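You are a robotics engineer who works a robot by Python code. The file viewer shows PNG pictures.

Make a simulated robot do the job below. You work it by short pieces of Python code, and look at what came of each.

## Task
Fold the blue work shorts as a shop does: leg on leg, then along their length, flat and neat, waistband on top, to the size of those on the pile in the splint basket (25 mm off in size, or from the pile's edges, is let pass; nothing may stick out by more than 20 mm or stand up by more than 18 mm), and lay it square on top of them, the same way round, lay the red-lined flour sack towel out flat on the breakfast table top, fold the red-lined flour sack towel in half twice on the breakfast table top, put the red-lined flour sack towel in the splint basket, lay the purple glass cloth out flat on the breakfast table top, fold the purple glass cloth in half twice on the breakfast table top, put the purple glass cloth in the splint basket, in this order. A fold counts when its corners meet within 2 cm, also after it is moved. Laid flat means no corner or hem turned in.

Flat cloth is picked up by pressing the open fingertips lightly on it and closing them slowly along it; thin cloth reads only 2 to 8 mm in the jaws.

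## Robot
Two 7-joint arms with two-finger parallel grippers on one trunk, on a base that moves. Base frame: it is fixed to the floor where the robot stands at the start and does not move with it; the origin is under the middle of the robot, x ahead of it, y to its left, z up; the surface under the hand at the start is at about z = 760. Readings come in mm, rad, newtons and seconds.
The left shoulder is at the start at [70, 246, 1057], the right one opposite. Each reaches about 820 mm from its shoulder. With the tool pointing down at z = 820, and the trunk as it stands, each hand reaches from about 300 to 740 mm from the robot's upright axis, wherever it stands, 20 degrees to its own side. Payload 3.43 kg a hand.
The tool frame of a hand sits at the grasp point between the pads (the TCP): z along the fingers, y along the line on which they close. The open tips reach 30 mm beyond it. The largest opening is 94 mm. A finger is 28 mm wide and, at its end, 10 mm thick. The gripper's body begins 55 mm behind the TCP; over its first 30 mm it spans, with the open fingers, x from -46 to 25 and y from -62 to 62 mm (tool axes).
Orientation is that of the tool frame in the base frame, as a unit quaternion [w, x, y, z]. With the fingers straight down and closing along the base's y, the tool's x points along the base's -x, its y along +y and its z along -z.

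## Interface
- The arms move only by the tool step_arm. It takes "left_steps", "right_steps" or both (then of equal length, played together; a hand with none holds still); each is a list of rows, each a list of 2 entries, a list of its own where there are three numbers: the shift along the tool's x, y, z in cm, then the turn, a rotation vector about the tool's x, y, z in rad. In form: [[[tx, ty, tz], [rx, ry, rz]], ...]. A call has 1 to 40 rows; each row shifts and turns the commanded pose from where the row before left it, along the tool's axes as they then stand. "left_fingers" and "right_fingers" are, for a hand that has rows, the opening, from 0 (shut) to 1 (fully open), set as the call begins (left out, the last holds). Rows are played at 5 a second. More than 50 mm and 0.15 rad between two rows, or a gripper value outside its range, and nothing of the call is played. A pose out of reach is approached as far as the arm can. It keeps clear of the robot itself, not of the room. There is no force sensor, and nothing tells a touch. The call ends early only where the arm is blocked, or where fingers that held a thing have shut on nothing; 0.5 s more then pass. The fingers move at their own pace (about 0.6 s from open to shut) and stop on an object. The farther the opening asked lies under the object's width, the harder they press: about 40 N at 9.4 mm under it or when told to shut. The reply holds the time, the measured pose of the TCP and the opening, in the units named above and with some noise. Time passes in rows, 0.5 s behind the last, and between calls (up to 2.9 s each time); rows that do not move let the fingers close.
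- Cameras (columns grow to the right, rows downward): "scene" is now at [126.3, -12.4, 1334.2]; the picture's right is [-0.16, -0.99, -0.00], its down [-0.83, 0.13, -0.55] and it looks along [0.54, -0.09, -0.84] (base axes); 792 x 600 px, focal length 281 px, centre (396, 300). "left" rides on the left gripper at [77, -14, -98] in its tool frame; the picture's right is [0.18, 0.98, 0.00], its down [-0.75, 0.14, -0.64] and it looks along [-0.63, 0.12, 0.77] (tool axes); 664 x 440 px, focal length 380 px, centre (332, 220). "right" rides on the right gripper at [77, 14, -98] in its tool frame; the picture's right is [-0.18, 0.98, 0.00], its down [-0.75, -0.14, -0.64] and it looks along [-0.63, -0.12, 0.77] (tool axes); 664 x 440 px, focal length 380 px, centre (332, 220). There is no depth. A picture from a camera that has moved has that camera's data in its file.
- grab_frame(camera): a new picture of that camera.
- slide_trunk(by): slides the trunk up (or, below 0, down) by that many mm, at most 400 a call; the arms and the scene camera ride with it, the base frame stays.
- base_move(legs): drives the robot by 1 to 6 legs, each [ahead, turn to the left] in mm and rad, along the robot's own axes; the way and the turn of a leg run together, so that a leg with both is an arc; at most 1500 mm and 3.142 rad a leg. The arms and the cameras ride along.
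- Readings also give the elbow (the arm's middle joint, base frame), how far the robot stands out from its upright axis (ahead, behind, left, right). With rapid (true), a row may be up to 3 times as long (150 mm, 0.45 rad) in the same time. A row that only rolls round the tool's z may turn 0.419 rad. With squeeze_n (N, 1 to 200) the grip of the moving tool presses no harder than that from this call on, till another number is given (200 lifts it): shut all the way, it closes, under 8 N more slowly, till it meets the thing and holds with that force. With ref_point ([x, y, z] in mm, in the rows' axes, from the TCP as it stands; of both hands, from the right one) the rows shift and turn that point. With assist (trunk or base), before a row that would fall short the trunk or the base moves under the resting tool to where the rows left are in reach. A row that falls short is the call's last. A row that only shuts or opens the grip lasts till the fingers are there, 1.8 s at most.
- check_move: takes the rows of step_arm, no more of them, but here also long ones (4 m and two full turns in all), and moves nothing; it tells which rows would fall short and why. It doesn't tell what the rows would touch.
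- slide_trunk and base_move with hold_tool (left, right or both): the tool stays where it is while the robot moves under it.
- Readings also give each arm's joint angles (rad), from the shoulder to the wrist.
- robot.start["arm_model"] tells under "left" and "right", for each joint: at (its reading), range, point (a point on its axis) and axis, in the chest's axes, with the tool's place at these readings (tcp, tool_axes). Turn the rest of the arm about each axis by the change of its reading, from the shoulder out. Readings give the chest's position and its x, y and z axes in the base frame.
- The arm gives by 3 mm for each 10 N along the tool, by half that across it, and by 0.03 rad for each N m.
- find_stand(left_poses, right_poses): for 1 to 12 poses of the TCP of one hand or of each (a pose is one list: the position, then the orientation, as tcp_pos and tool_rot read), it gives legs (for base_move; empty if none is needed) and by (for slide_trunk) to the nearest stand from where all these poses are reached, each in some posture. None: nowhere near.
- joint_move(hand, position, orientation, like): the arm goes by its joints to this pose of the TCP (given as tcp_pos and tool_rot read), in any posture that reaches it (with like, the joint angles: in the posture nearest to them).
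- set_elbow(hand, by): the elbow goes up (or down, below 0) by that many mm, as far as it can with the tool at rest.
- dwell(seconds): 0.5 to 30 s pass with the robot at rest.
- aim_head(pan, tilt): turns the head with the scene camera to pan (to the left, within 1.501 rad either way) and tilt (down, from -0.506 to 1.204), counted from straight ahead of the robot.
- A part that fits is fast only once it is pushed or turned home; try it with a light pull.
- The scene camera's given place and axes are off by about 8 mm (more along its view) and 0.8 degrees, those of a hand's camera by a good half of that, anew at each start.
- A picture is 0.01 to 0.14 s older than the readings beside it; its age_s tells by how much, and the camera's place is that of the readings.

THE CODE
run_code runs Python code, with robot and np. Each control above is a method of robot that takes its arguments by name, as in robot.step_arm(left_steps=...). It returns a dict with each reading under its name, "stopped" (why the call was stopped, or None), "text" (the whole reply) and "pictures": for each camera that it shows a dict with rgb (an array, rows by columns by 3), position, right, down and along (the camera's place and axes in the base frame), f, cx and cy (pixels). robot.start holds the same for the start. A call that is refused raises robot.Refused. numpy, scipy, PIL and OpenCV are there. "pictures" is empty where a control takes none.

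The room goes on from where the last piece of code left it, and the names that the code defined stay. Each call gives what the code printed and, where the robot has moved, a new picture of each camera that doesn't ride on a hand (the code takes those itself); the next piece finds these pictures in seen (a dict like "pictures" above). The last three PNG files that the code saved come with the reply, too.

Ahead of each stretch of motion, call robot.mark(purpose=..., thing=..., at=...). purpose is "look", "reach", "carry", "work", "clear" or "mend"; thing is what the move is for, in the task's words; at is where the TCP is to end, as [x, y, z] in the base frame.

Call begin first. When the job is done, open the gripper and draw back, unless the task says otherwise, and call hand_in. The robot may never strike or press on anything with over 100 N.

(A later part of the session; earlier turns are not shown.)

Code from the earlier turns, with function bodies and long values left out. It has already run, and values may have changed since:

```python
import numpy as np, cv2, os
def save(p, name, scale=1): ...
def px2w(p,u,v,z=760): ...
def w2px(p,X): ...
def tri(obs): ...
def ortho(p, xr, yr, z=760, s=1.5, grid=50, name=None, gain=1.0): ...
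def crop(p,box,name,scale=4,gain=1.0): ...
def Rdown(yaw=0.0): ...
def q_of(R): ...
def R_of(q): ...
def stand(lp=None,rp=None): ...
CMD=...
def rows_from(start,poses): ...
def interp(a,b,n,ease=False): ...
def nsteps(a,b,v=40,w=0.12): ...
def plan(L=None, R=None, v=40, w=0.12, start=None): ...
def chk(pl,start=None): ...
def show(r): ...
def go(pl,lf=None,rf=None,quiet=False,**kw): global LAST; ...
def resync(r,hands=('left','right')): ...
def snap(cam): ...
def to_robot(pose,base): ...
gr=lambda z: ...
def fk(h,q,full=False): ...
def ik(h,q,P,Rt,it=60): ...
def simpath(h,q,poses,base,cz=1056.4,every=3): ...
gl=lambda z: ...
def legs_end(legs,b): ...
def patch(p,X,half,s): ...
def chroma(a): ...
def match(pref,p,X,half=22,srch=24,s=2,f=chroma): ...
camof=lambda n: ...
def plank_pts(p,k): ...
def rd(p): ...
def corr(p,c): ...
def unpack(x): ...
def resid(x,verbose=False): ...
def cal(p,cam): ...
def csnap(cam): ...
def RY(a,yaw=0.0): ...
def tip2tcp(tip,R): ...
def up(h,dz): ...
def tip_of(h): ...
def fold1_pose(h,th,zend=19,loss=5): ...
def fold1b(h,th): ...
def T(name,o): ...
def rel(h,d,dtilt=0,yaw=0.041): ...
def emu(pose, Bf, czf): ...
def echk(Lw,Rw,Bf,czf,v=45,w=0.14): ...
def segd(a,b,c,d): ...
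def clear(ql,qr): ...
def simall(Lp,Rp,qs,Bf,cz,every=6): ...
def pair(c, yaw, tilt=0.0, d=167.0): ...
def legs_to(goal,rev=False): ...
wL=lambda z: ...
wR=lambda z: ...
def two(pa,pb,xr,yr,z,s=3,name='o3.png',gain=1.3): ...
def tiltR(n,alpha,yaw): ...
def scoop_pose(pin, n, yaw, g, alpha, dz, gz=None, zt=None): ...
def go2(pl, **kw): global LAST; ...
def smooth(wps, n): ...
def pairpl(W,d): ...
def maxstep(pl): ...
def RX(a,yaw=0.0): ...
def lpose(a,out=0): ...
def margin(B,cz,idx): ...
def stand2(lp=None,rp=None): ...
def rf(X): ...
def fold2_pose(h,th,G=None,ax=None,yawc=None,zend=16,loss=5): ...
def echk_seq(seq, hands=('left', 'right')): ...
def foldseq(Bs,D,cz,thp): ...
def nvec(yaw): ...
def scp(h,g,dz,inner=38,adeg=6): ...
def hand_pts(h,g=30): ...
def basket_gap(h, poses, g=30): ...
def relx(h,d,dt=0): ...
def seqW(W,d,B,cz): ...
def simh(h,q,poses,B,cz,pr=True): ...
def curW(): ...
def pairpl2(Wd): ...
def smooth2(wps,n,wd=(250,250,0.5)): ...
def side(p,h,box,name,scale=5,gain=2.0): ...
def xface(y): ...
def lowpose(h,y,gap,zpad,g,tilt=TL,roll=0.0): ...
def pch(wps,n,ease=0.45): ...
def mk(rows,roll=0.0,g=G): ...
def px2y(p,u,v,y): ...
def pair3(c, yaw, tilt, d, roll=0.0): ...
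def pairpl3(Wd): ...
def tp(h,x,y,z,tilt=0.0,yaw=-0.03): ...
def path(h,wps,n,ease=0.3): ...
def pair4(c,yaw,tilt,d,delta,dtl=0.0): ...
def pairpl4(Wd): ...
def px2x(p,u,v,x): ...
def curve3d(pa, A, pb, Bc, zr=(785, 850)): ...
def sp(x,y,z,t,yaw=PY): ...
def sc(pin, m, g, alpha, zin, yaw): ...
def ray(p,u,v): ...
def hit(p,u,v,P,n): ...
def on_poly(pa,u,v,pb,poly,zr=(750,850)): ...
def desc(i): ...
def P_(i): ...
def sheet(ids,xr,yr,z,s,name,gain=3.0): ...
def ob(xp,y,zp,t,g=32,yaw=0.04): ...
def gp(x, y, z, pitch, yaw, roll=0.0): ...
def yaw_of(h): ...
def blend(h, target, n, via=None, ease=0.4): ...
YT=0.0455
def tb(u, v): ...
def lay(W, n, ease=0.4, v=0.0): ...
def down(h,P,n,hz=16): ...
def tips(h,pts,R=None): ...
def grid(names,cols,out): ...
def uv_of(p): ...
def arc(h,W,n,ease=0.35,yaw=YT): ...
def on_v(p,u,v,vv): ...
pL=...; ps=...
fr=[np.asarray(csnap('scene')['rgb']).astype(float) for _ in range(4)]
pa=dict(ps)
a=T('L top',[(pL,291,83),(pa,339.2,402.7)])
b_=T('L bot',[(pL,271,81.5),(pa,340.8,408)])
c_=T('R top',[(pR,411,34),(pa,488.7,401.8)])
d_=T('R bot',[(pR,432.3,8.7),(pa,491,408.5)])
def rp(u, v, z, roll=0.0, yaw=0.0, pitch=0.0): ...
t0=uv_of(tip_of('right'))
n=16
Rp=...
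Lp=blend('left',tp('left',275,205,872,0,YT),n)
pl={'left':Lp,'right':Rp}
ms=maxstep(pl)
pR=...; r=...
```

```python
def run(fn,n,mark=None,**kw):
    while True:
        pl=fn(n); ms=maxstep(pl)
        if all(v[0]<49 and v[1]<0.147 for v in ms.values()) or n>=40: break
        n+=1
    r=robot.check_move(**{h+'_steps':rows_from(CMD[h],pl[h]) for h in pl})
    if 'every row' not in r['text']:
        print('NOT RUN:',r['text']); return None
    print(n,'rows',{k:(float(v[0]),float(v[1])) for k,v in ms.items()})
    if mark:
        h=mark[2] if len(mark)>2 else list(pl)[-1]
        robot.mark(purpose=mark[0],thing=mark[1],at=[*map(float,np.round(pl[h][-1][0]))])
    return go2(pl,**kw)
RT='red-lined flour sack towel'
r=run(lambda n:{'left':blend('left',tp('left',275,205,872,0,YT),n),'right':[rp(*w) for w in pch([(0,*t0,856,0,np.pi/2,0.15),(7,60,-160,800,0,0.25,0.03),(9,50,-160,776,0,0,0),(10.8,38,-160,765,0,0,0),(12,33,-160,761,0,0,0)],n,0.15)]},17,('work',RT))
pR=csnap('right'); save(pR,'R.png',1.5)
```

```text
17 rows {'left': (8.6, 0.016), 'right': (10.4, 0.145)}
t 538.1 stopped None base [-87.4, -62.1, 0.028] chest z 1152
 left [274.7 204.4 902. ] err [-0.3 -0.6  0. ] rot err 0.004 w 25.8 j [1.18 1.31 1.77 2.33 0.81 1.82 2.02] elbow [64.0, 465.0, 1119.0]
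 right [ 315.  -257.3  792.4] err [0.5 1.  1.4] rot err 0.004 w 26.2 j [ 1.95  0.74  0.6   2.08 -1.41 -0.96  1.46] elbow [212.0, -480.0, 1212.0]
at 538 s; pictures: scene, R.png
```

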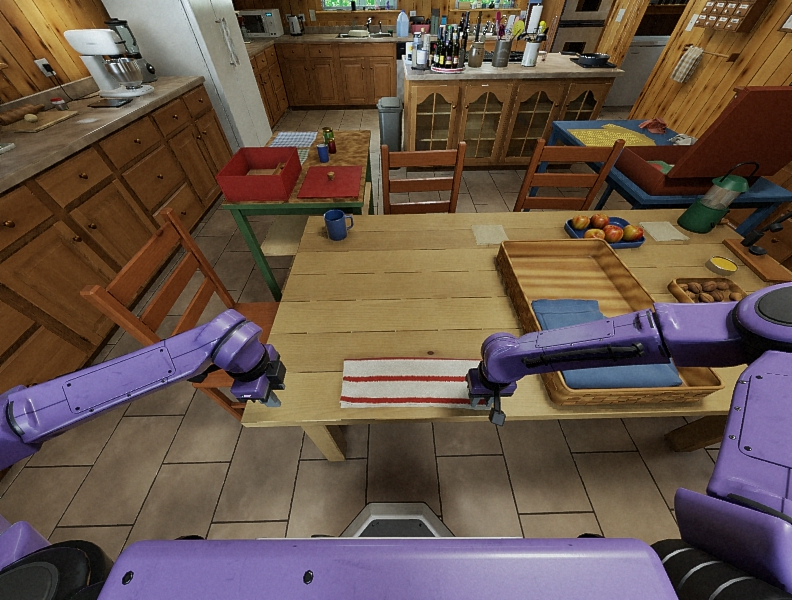

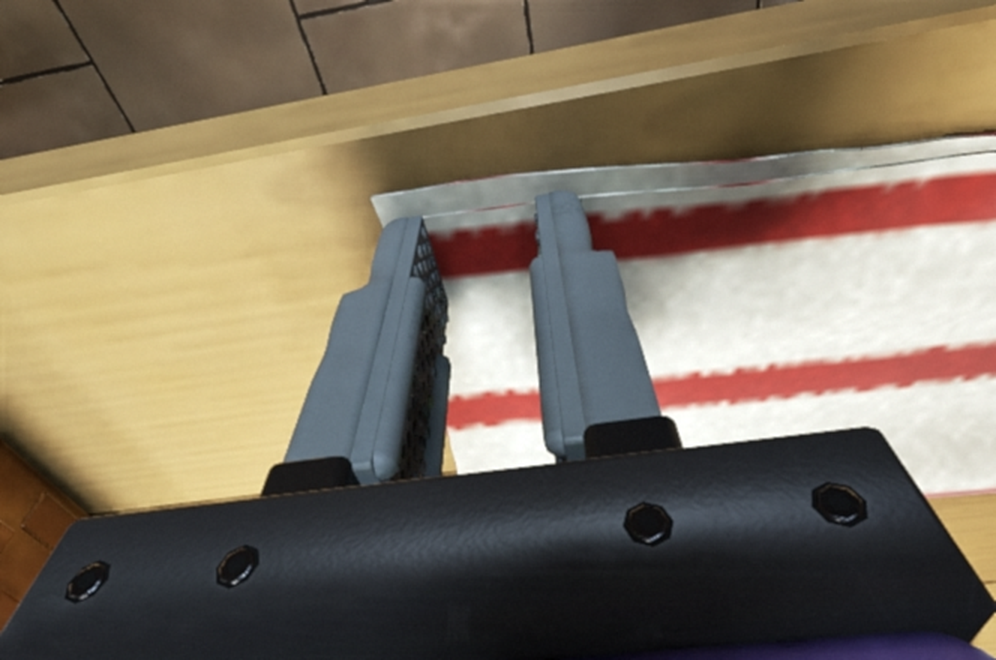

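```python
r=robot.dwell(seconds=2); LAST=r
r=run(lambda n:{'right':[rp(*w) for w in pch([(0,33,-160,761),(1.6,33,-159,778),(5,55,-80,820)],n,0.3)]},5,('reach',RT),rf=40/94)
pR=csnap('right'); ps=csnap('scene'); crop(pR,(20,40,260,200),'R.png',5,1.0); crop(ps,(460,385,500,415),'S1.png',14,1.2)
```

```text
5 rows {'right': (34.2, 0.0)}
t 541.7 stopped None base [-87.4, -62.1, 0.028] chest z 1153
 left [275.1 203.9 902.9] err [ 0.1 -1.1  0.9] rot err 0.004 w 25.8 j [1.18 1.31 1.77 2.33 0.8  1.82 2.02] elbow [65.0, 465.0, 1119.0]
 right [ 332.4 -176.8  850.1] err [-0.4  0.6  0.1] rot err 0.003 w 40.1 j [ 2.01  0.54  0.76  2.03 -1.16 -1.06  1.55] elbow [236.0, -426.0, 1244.1]
at 542 s; pictures: scene, R.png, S1.png
```

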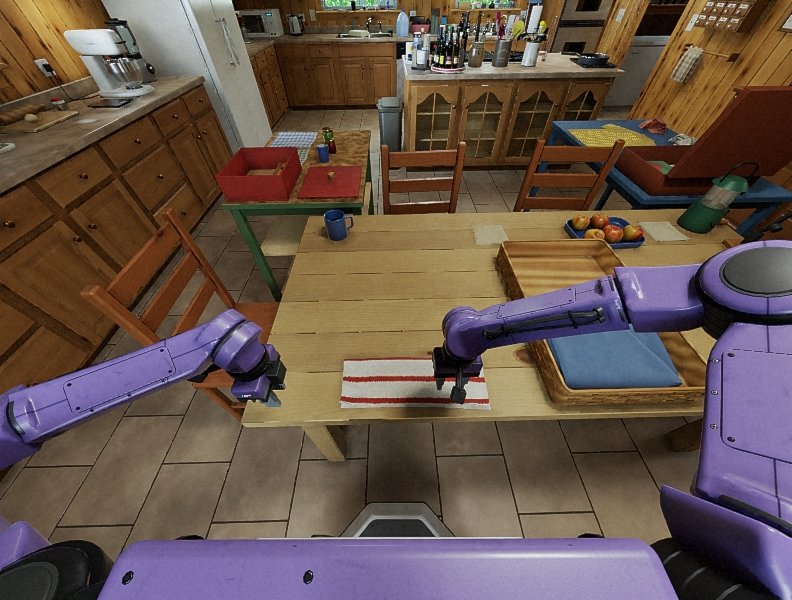

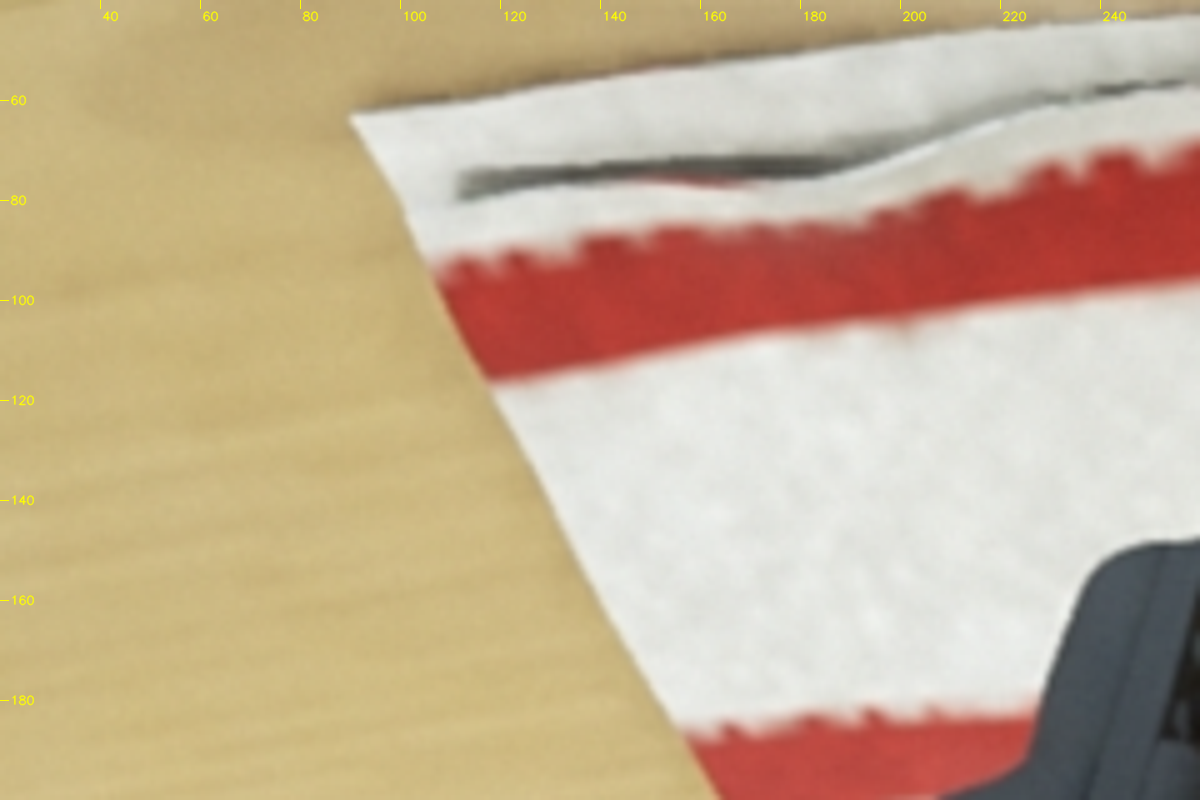

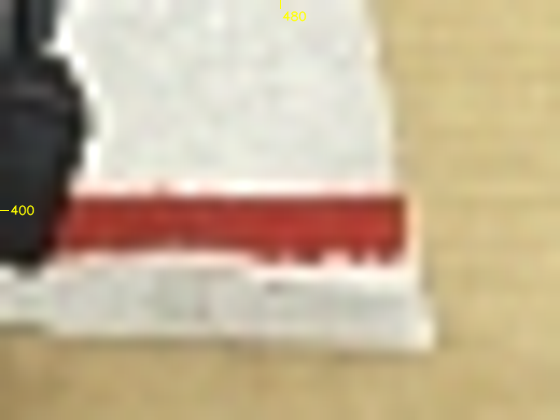

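```python
c_=T('R top',[(pR,100.5,82),(ps,489.7,405.2)]); d_=T('R bot',[(pR,90,63),(ps,491.3,410)]); print(np.linalg.norm(c_-d_),uv_of(c_),uv_of(d_))
g0=47; vin=189.5-52; UP=90; zp=757.8
r=run(lambda n:{'right':[rp(*w) for w in pch([(0,55,-80,820),(4,78,70,812),(6.5,UP,vin+g0/2-3,788),(8,UP,vin+g0/2,773),(10,UP,vin+g0/2,zp)],n,0.5)]},13,('reach',RT),rf=g0/94)
pR=csnap('right'); pL=csnap('left'); save(pR,'R.png',1.5); save(pL,'L.png',1.5)
```

```text
R top [ 307.3 -280.1  765. ] [0.8 0.8]
R bot [ 299.2 -284.4  757.8] [0.2 0.2]
11.58846428396532 [  24.78986152 -181.37349562] [  16.57818745 -185.3288634 ]
13 rows {'right': (45.0, 0.0)}
t 544.6 stopped None base [-87.4, -62.1, 0.028] chest z 1154
 left [274.5 203.5 902.8] err [-0.5 -1.5  0.8] rot err 0.004 w 25.8 j [1.18 1.31 1.77 2.32 0.8  1.81 2.03] elbow [65.0, 465.0, 1120.0]
 right [356.1  65.7 792. ] err [-0.7  0.8  4.2] rot err 0.008 w 47.3 j [ 1.63 -0.22  0.95  1.21 -0.93 -1.17  1.62] elbow [265.0, -209.0, 1153.0]
at 545 s; pictures: scene, R.png, L.png
```

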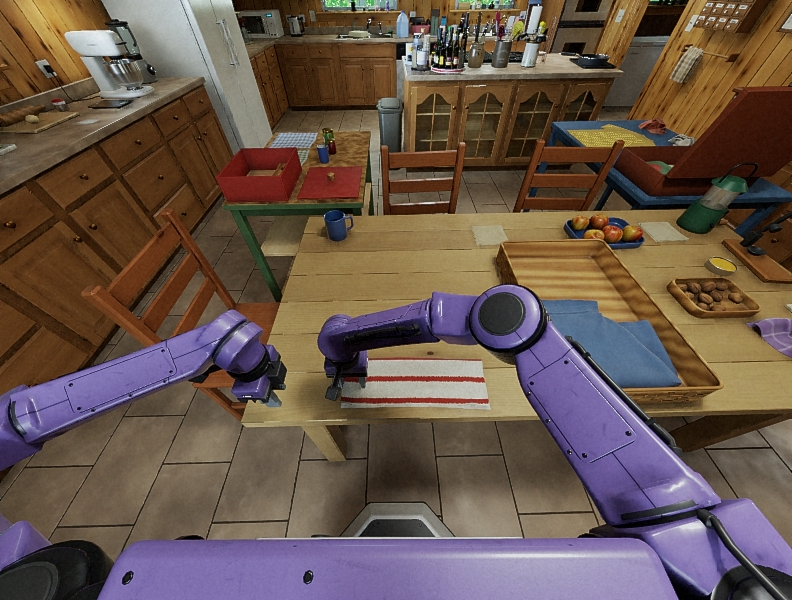

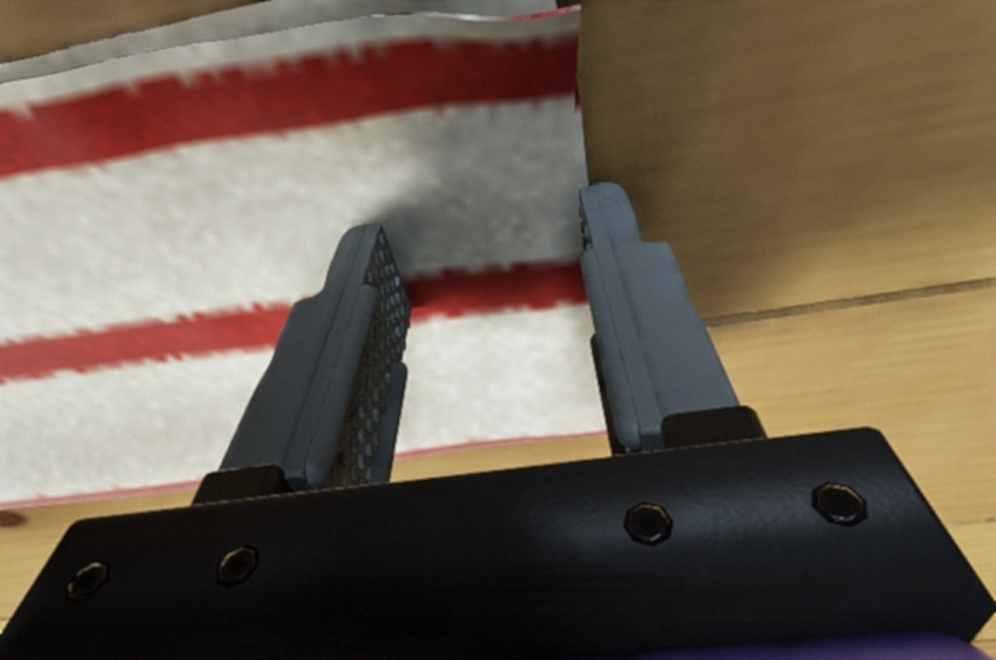

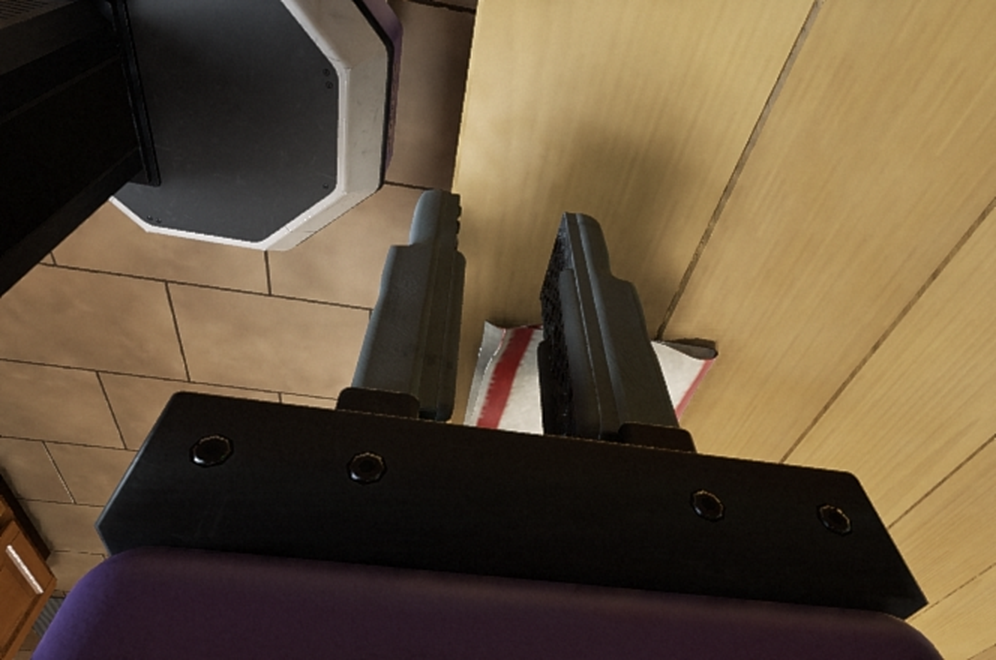

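```python
Rp=[rp(UP,vin+g/2,zp) for g in (40,34.5,29,23.5,18,12.5,7,3,3)]
r=go2({'right':Rp},rf=0,squeeze_n=22)
pR=csnap('right'); pL=csnap('left'); save(pR,'R.png',1.5); crop(pL,(290,170,510,310),'L.png',5,1.2)
```

```text
t 546.8 stopped None base [-87.4, -62.1, 0.028] chest z 1154
 left [274.6 203.8 902.6] err [-0.4 -1.2  0.6] rot err 0.004 w 25.8 j [1.18 1.31 1.77 2.32 0.8  1.82 2.03] elbow [65.0, 465.0, 1120.0]
 right [357.3  44.  792.1] err [-0.5  1.1  4.3] rot err 0.009 w 2.4 j [ 1.67 -0.16  0.92  1.3  -0.96 -1.13  1.62] elbow [270.0, -226.0, 1163.0]
at 547 s; pictures: scene, R.png, L.png
```

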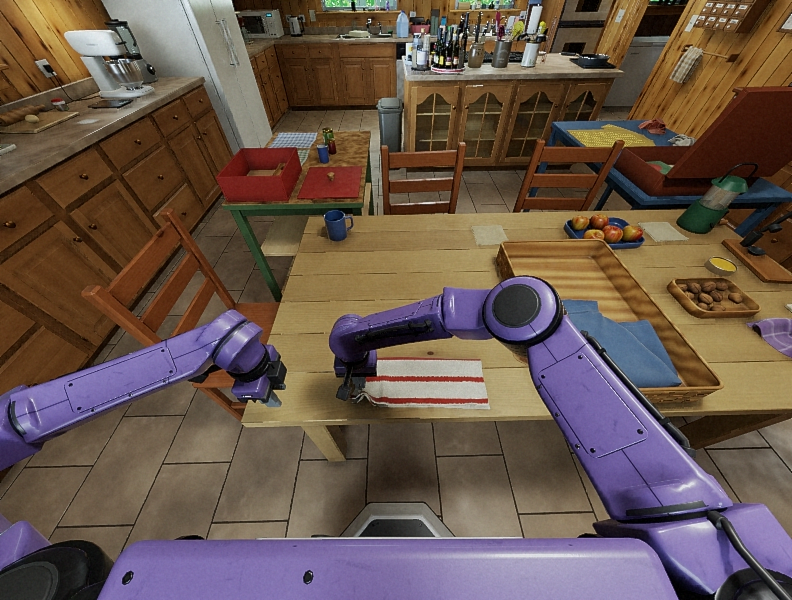

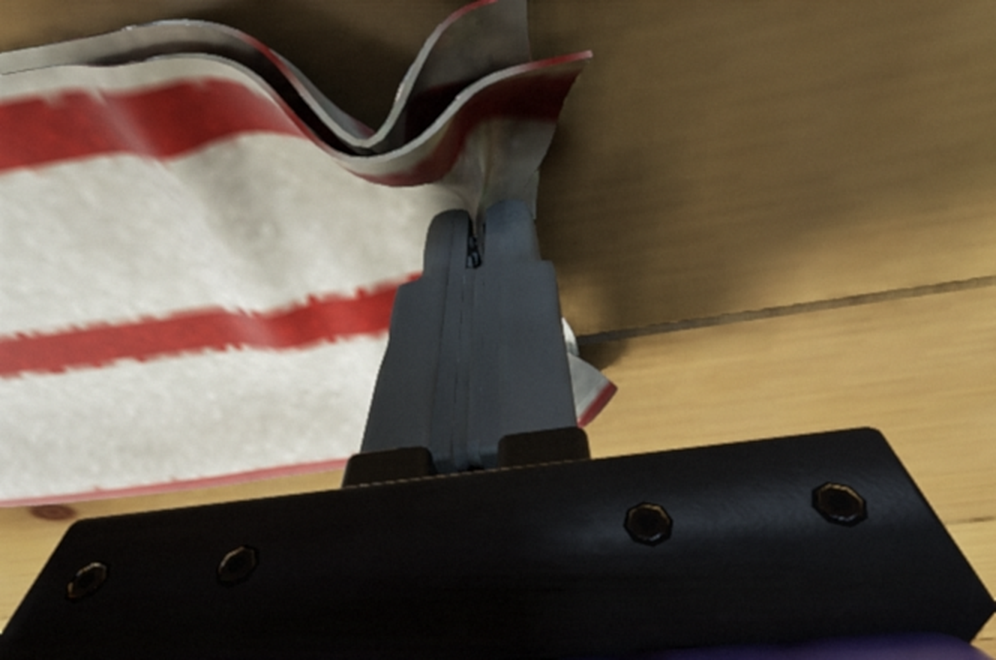

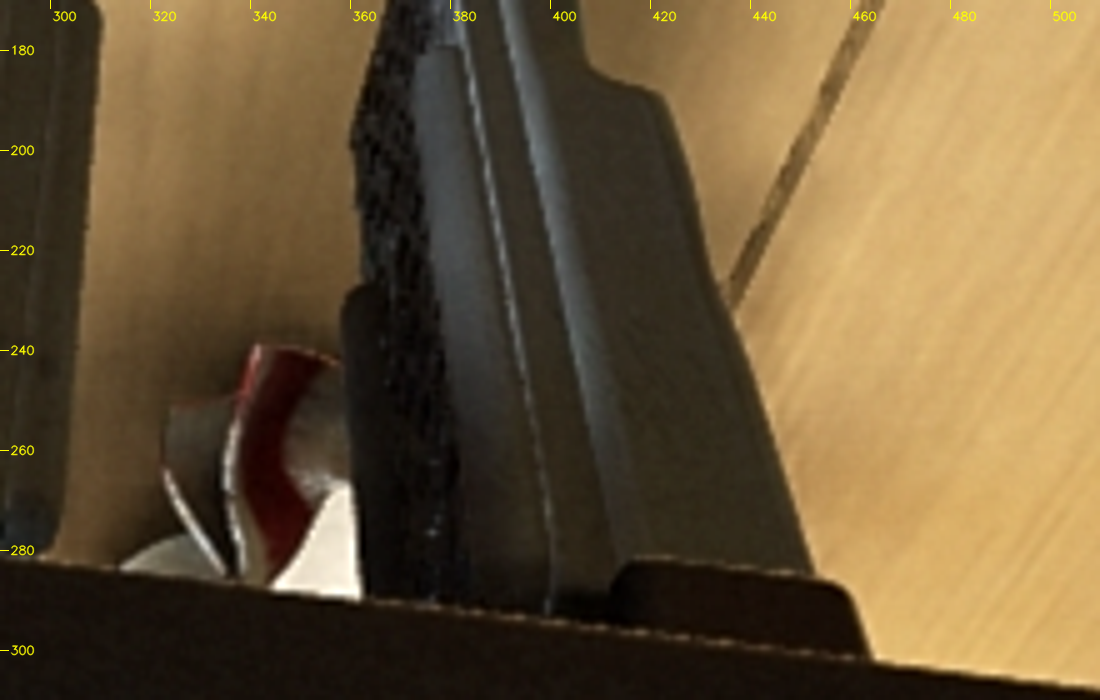

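```python
r=run(lambda n:{'right':[rp(*w) for w in pch([(0,UP,139,zp,0),(1.3,UP,136,776,0.02),(5,UP-2,85,832,0.14)],n,0.3)]},6,('work',RT))
pR=csnap('right'); pL=csnap('left'); ps=csnap('scene'); save(pR,'R.png',1.5); crop(ps,(320,330,500,420),'S.png',6,1.1)
```

```text
6 rows {'right': (20.8, 0.032)}
t 548.6 stopped None base [-87.4, -62.1, 0.028] chest z 1153
 left [275.4 204.1 902.4] err [ 0.4 -0.9  0.4] rot err 0.004 w 25.8 j [1.18 1.31 1.77 2.32 0.8  1.82 2.03] elbow [65.0, 465.0, 1119.0]
 right [358.3 -14.5 862.1] err [-0.2  0.8  0.4] rot err 0.003 w 2.4 j [ 1.84  0.18  0.99  1.67 -0.99 -1.05  1.58] elbow [273.0, -321.0, 1215.0]
at 549 s; pictures: scene, R.png, S.png
```

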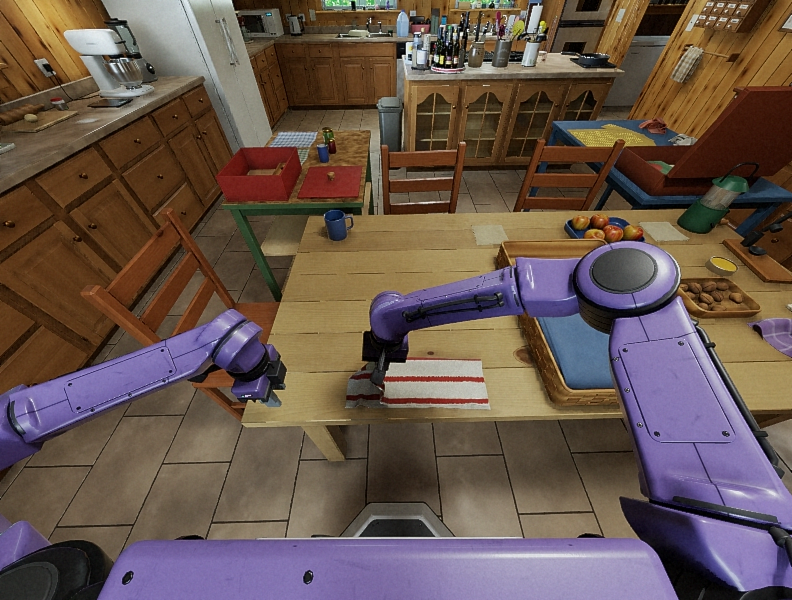

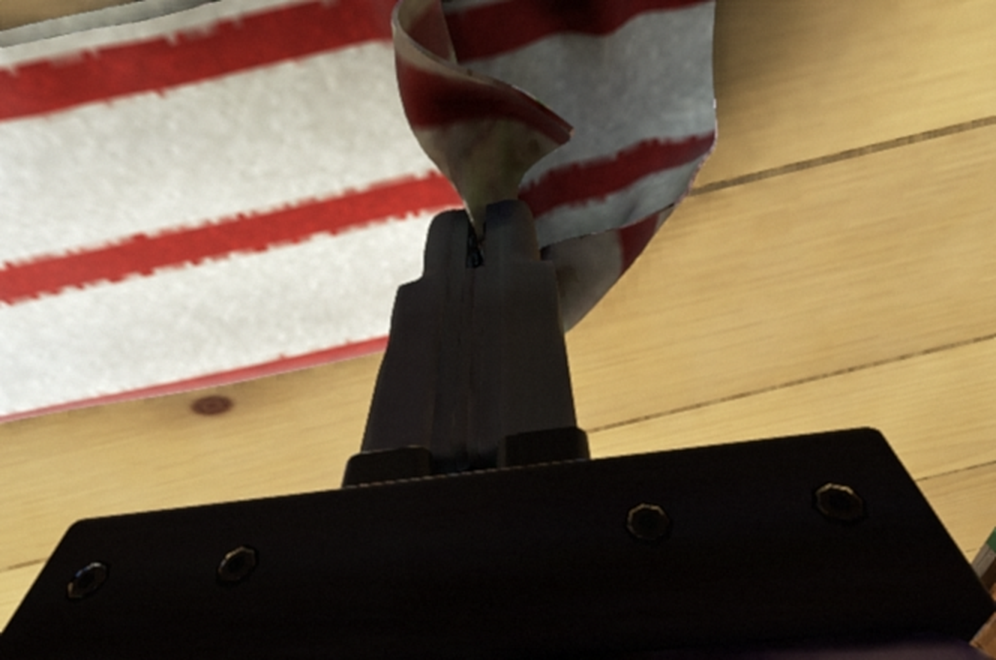

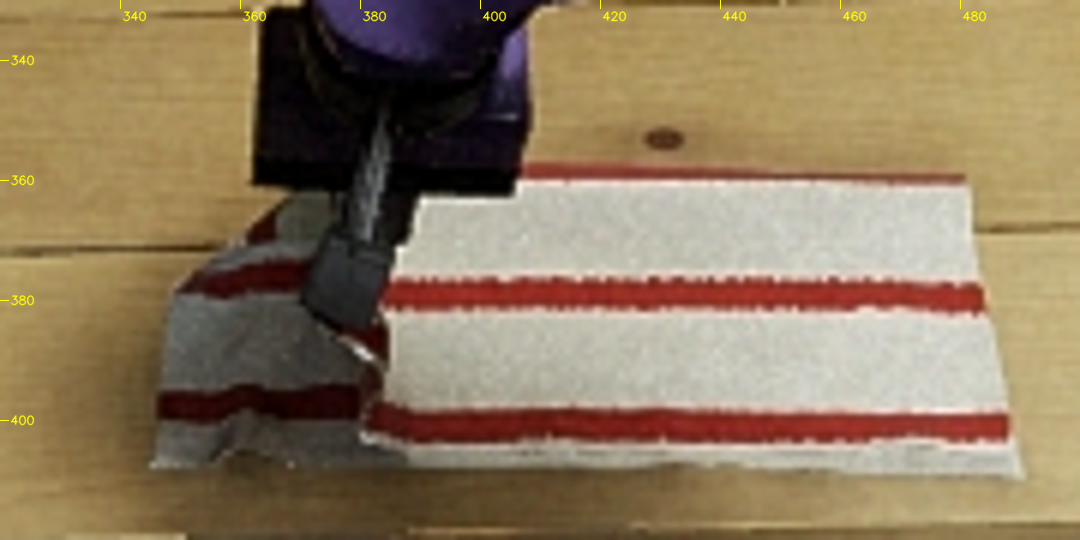

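```python
r=run(lambda n:{'right':[rp(*w) for w in pch([(0,UP-2,85,832,0.14),(3,UP-3,35,862,0.25),(6,UP-5,-15,868,0.36)],n,0.4)]},6,('work',RT))
pR=csnap('right'); pL=csnap('left'); ps=csnap('scene'); save(pR,'R.png',1.5); crop(ps,(320,330,500,420),'S.png',6,1.1); save(pL,'L.png',1.5)
```

```text
6 rows {'right': (22.6, 0.044)}
t 550.4 stopped None base [-87.4, -62.1, 0.028] chest z 1152
 left [275.4 203.6 902.4] err [ 0.4 -1.4  0.4] rot err 0.004 w 25.8 j [1.18 1.31 1.77 2.32 0.8  1.82 2.02] elbow [65.0, 465.0, 1119.0]
 right [ 360.2 -122.   896. ] err [-0.1 -0.3 -0.1] rot err 0.002 w 2.4 j [ 1.89  0.69  0.99  1.96 -1.02 -0.96  1.3 ] elbow [225.0, -462.0, 1212.0]
at 551 s; pictures: scene, R.png, S.png, L.png
```

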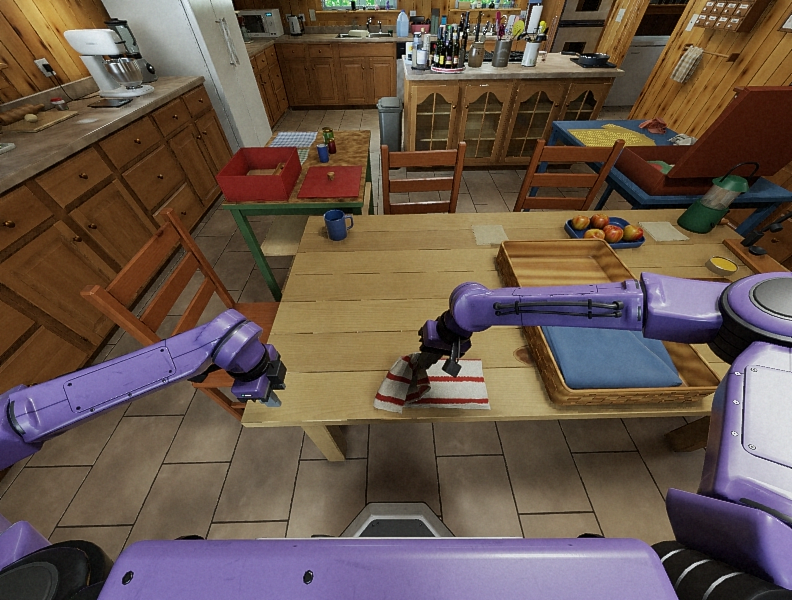

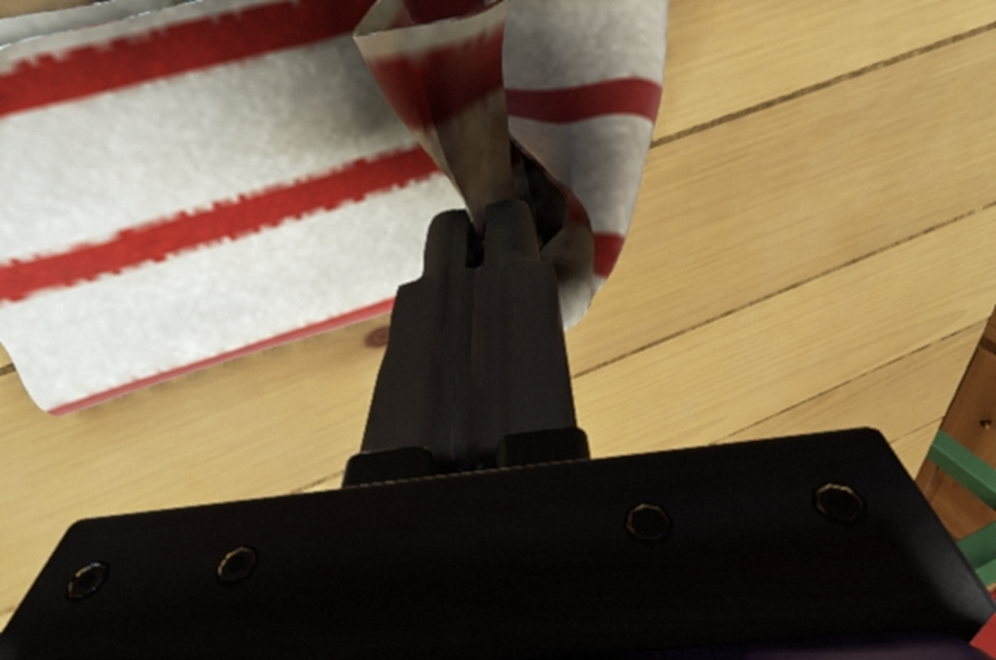

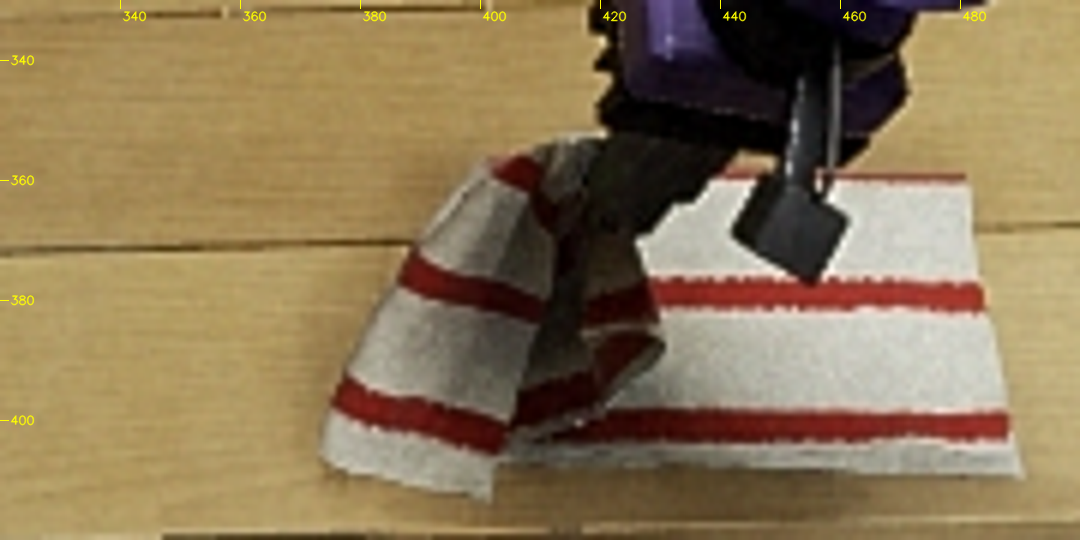

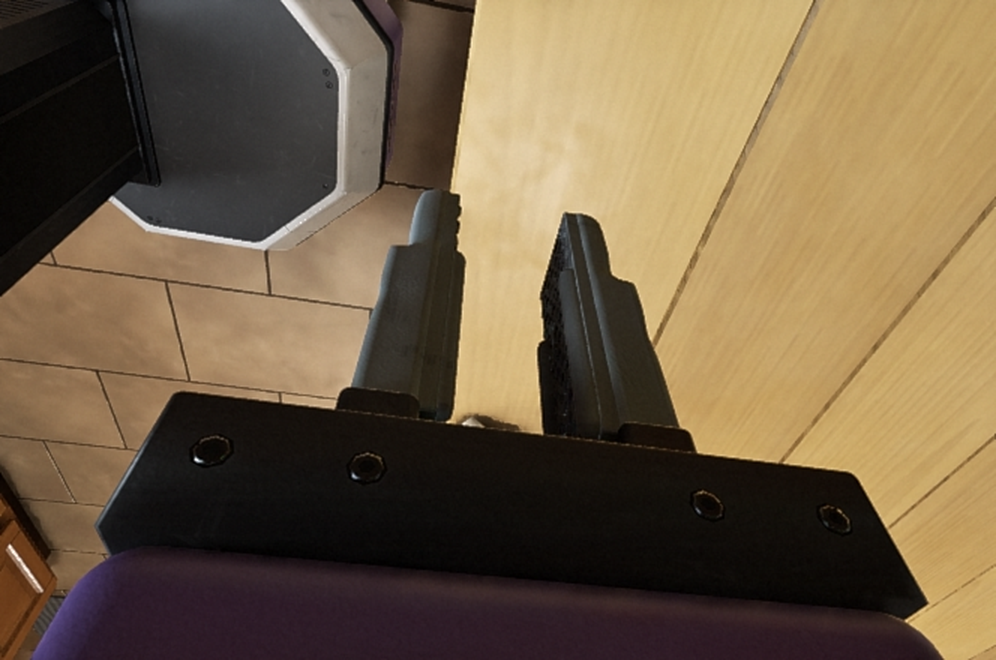

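```python
def lp(u,v,z,roll=0.0,yaw=0.0,pitch=0.0):
    # left hand, closing along the table's edge, camera on the far side; roll>0: tool points to +v; pitch>0: points to +u
    return tip2tcp((*tb(u,v),z),RX(roll,YT)*RY(-pitch,YT)*Rdown(YT+np.pi+yaw))
psA=ps; pRA=pR
r=run(lambda n:{'left':blend('left',lp(48,150,815,-0.35,0),n)},12,('mend',RT))
pR=csnap('right'); pL=csnap('left'); ps=csnap('scene'); save(pL,'L.png',1.8)
```

```text
14 rows {'left': (13.9, 0.14)}
t 554.1 stopped None base [-87.4, -62.1, 0.028] chest z 1153
 left [315.   61.2 844.2] err [ 0.1 -1.1  1. ] rot err 0.003 w 25.8 j [1.12 0.95 1.66 2.09 0.98 1.34 0.75] elbow [144.0, 413.0, 1071.0]
 right [ 360.4 -121.8  895.6] err [ 0.1 -0.1 -0.5] rot err 0.004 w 2.4 j [ 1.88  0.7   0.99  1.96 -1.03 -0.95  1.29] elbow [225.0, -463.0, 1211.0]
at 554 s; pictures: scene, L.png
```

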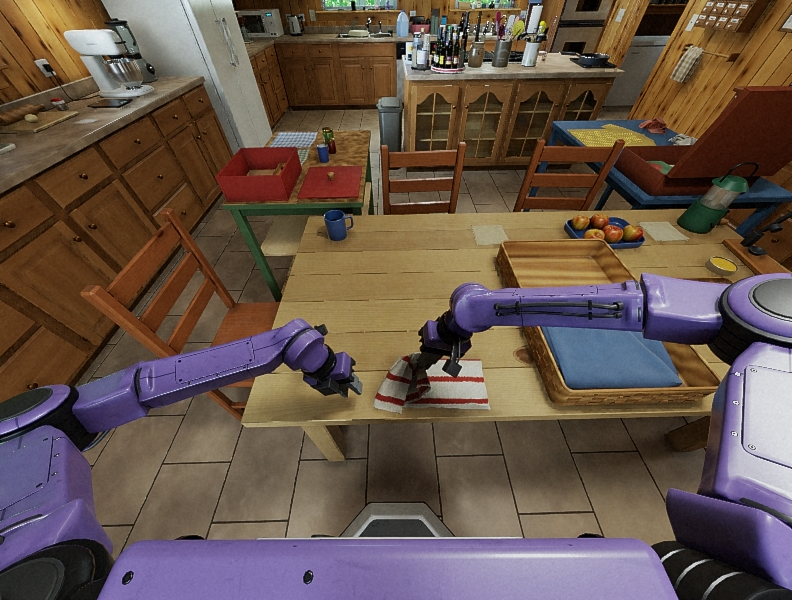

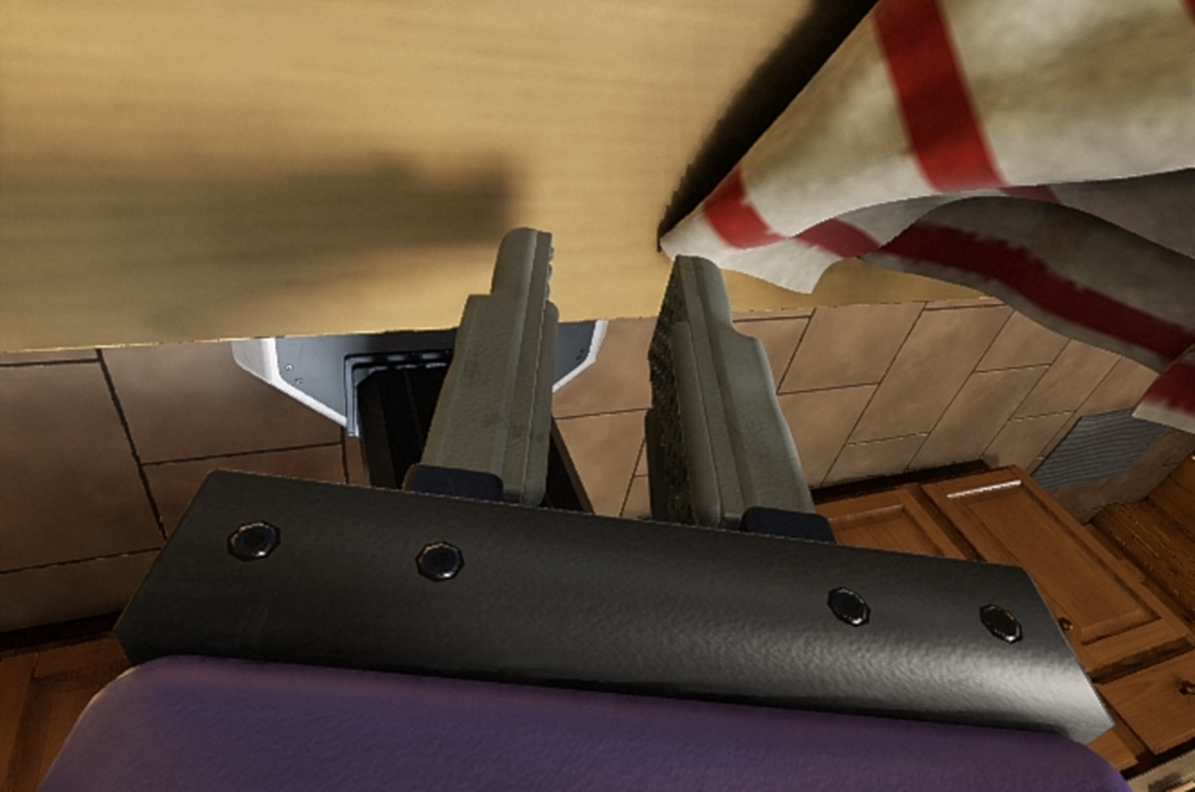

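```python
crop(pL,(340,0,664,240),'L.png',4,1.2)
fr=[np.asarray(csnap('scene')['rgb']).astype(float) for _ in range(4)]
pa=dict(ps); pa['rgb']=np.mean(fr,0); crop(pa,(362,345,442,420),'S.png',14,1.3)
def TU(name,o):
    X,res=tri(o); print(name,np.round([*uv_of(X),X[2]],1),np.round(res,1)); return X
TU('corner',[(pL,366,134),(pa,373.5,406.3)])
TU('s1 near',[(pL,390,112),(pa,375,398)])
TU('s1 far',[(pL,409,92),(pa,377.3,392.5)])
TU('s2 near',[(pL,485,8),(pa,386,377)])
TU('near edge fold',[(pL,452,163),(pa,401.8,413.3)])
```

```text
corner [ 31.2 105.1 758.4] [0.3 0.3]
s1 near [ 49.1 100.6 767.7] [0.7 0.7]
s1 far [ 61.8  95.  770.9] [0.7 0.7]
s2 near [103.4  72.4 774.3] [2.4 2.4]
near edge fold [ 11.1  35.6 762. ] [0.7 0.7]
at 554 s; pictures: L.png, S.png
```

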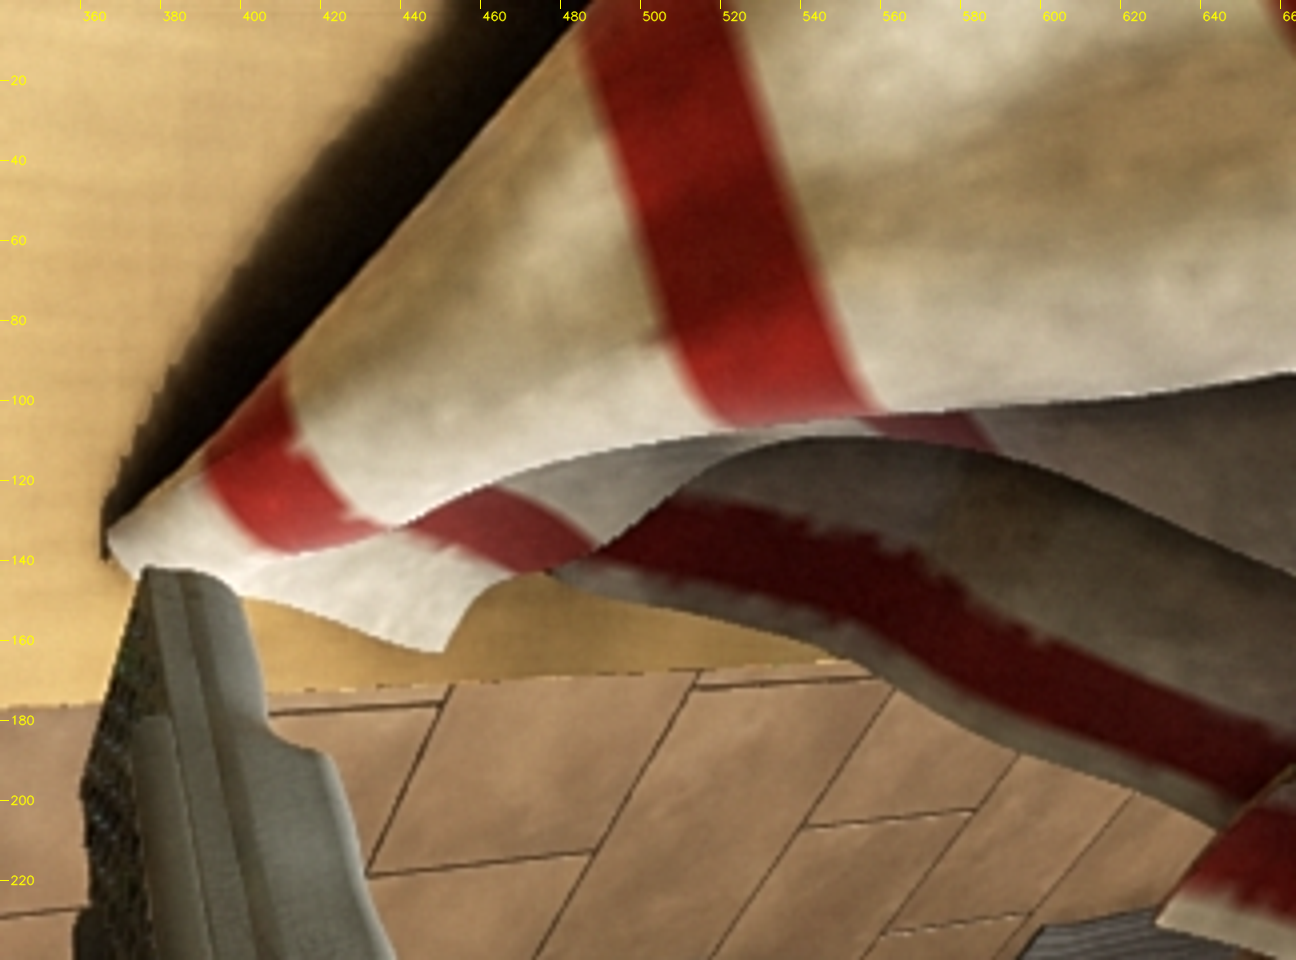

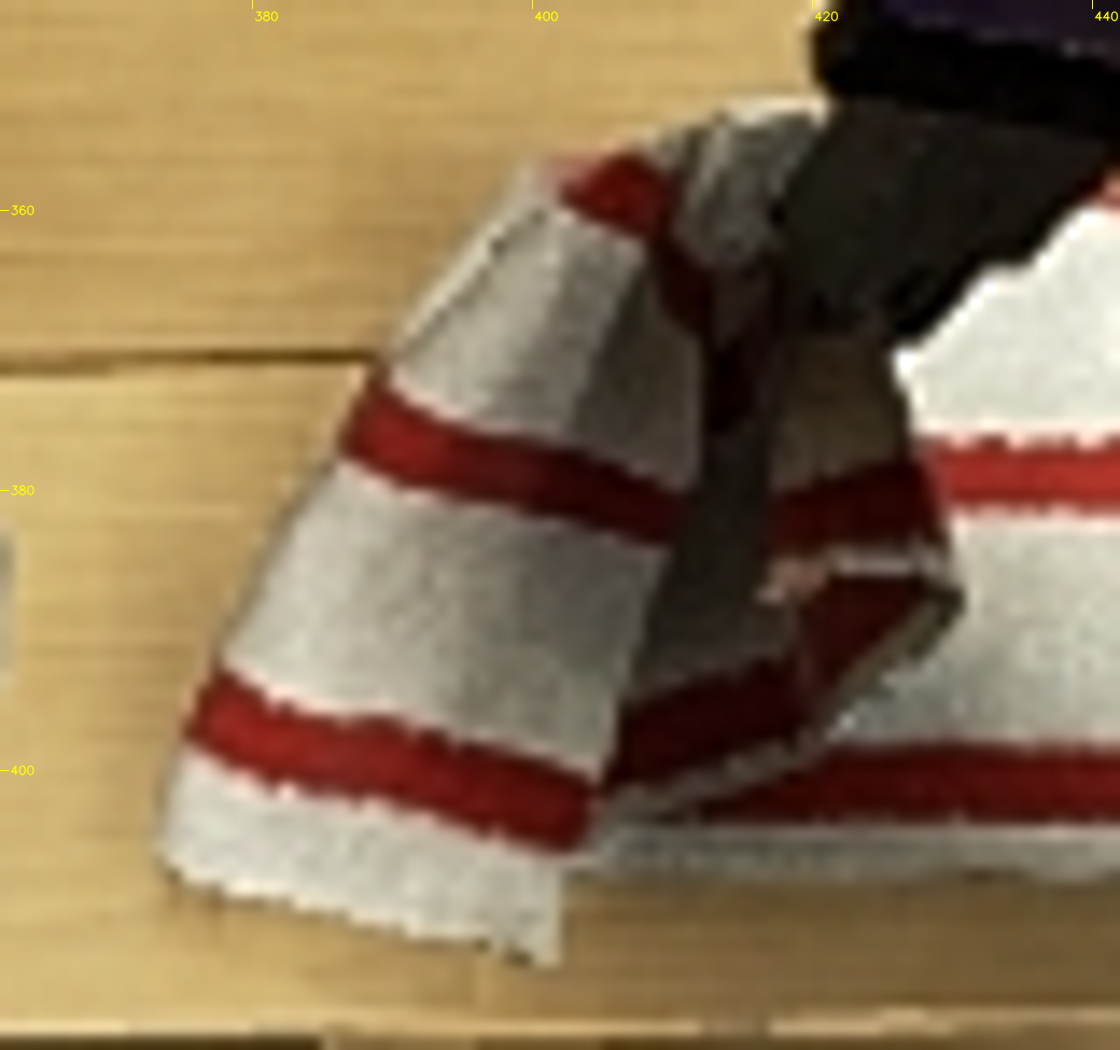

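```python
poly=[(377.3,392.5),(384,395.5),(393,397.3),(404,400.5)]
for uv in [(411,103),(416,116),(425,127),(437,131),(450,124),(463,122)]:
    X,e=on_poly(pL,*uv,pa,poly); print(uv,np.round([*uv_of(X),X[2]],1),e)
poly=[(375.3,398),(383,401.3),(393,403.3),(403,406)]
for uv in [(395,122),(402,134),(412,138),(425,136)]:
    X,e=on_poly(pL,*uv,pa,poly); print(uv,np.round([*uv_of(X),X[2]],1),e)
```

```text
(411, 103) [ 58.8  95.  776.5] 0.0
(416, 116) [ 55.4  95.  784. ] 0.2
(425, 127) [ 52.3  91.5 789.5] 0.1
(437, 131) [ 47.8  79.7 785.5] 0.1
(450, 124) [ 47.7  65.7 777.5] 0.1
(463, 122) [ 46.5  52.4 772.5] 0.1
(395, 122) [ 45.8  97.8 772. ] 0.1
(402, 134) [ 42.5  96.1 779. ] 0.0
(412, 138) [ 39.1  87.6 777.5] 0.1
(425, 136) [ 36.9  74.5 771.5] 0.0
at 554 s; pictures: none, as the robot has not moved
```

```python
r=run(lambda n:{'left':[lp(*w) for w in pch([(0,48,150,815,-0.35,0),(4,48,96,803,-0.2,-0.16),(6,47.5,88,785,-0.15,-0.2),(8,47,86,765.5,-0.13,-0.2)],n,0.4)]},8,('mend',RT),lf=40/94,squeeze_n=200)
pL=csnap('left'); crop(pL,(200,40,500,260),'L0.png',3,1.3)
r=go2({'left':[lp(47,v,z,ro,-0.2) for v,z,ro in ((85,765.5,-0.13),(84,765.5,-0.13),(83,765.5,-0.12),(82,765.5,-0.11),(81,765.5,-0.1),(80.5,765.5,-0.1),(80,765.5,-0.1),(80,765.5,-0.1))]},lf=0,squeeze_n=22)
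pL=csnap('left'); crop(pL,(200,40,500,260),'L.png',3,1.3); grid(['L0.png','L.png'],2,'G.png')
```

```text
8 rows {'left': (16.8, 0.059)}
t 556.3 stopped None base [-87.4, -62.1, 0.028] chest z 1153
 left [317.1  -9.4 795.6] err [-0.  -1.3  0.4] rot err 0.004 w 39.8 j [1.21 0.56 1.46 1.87 0.78 1.49 0.74] elbow [214.0, 326.0, 1058.0]
 right [ 360.4 -121.9  895.5] err [ 0.1 -0.2 -0.6] rot err 0.002 w 2.4 j [ 1.88  0.7   0.99  1.96 -1.03 -0.95  1.29] elbow [225.0, -463.0, 1211.0]
t 558.6 stopped None base [-87.4, -62.1, 0.028] chest z 1153
 left [317.9 -16.2 796.4] err [ 0.5 -1.2  1. ] rot err 0.004 w 3.1 j [1.23 0.52 1.45 1.85 0.77 1.52 0.75] elbow [221.0, 316.0, 1060.0]
 right [ 359.9 -122.   895.7] err [-0.4 -0.3 -0.4] rot err 0.003 w 2.4 j [ 1.88  0.7   0.99  1.96 -1.03 -0.95  1.29] elbow [225.0, -463.0, 1211.0]
at 559 s; pictures: scene, G.png
```

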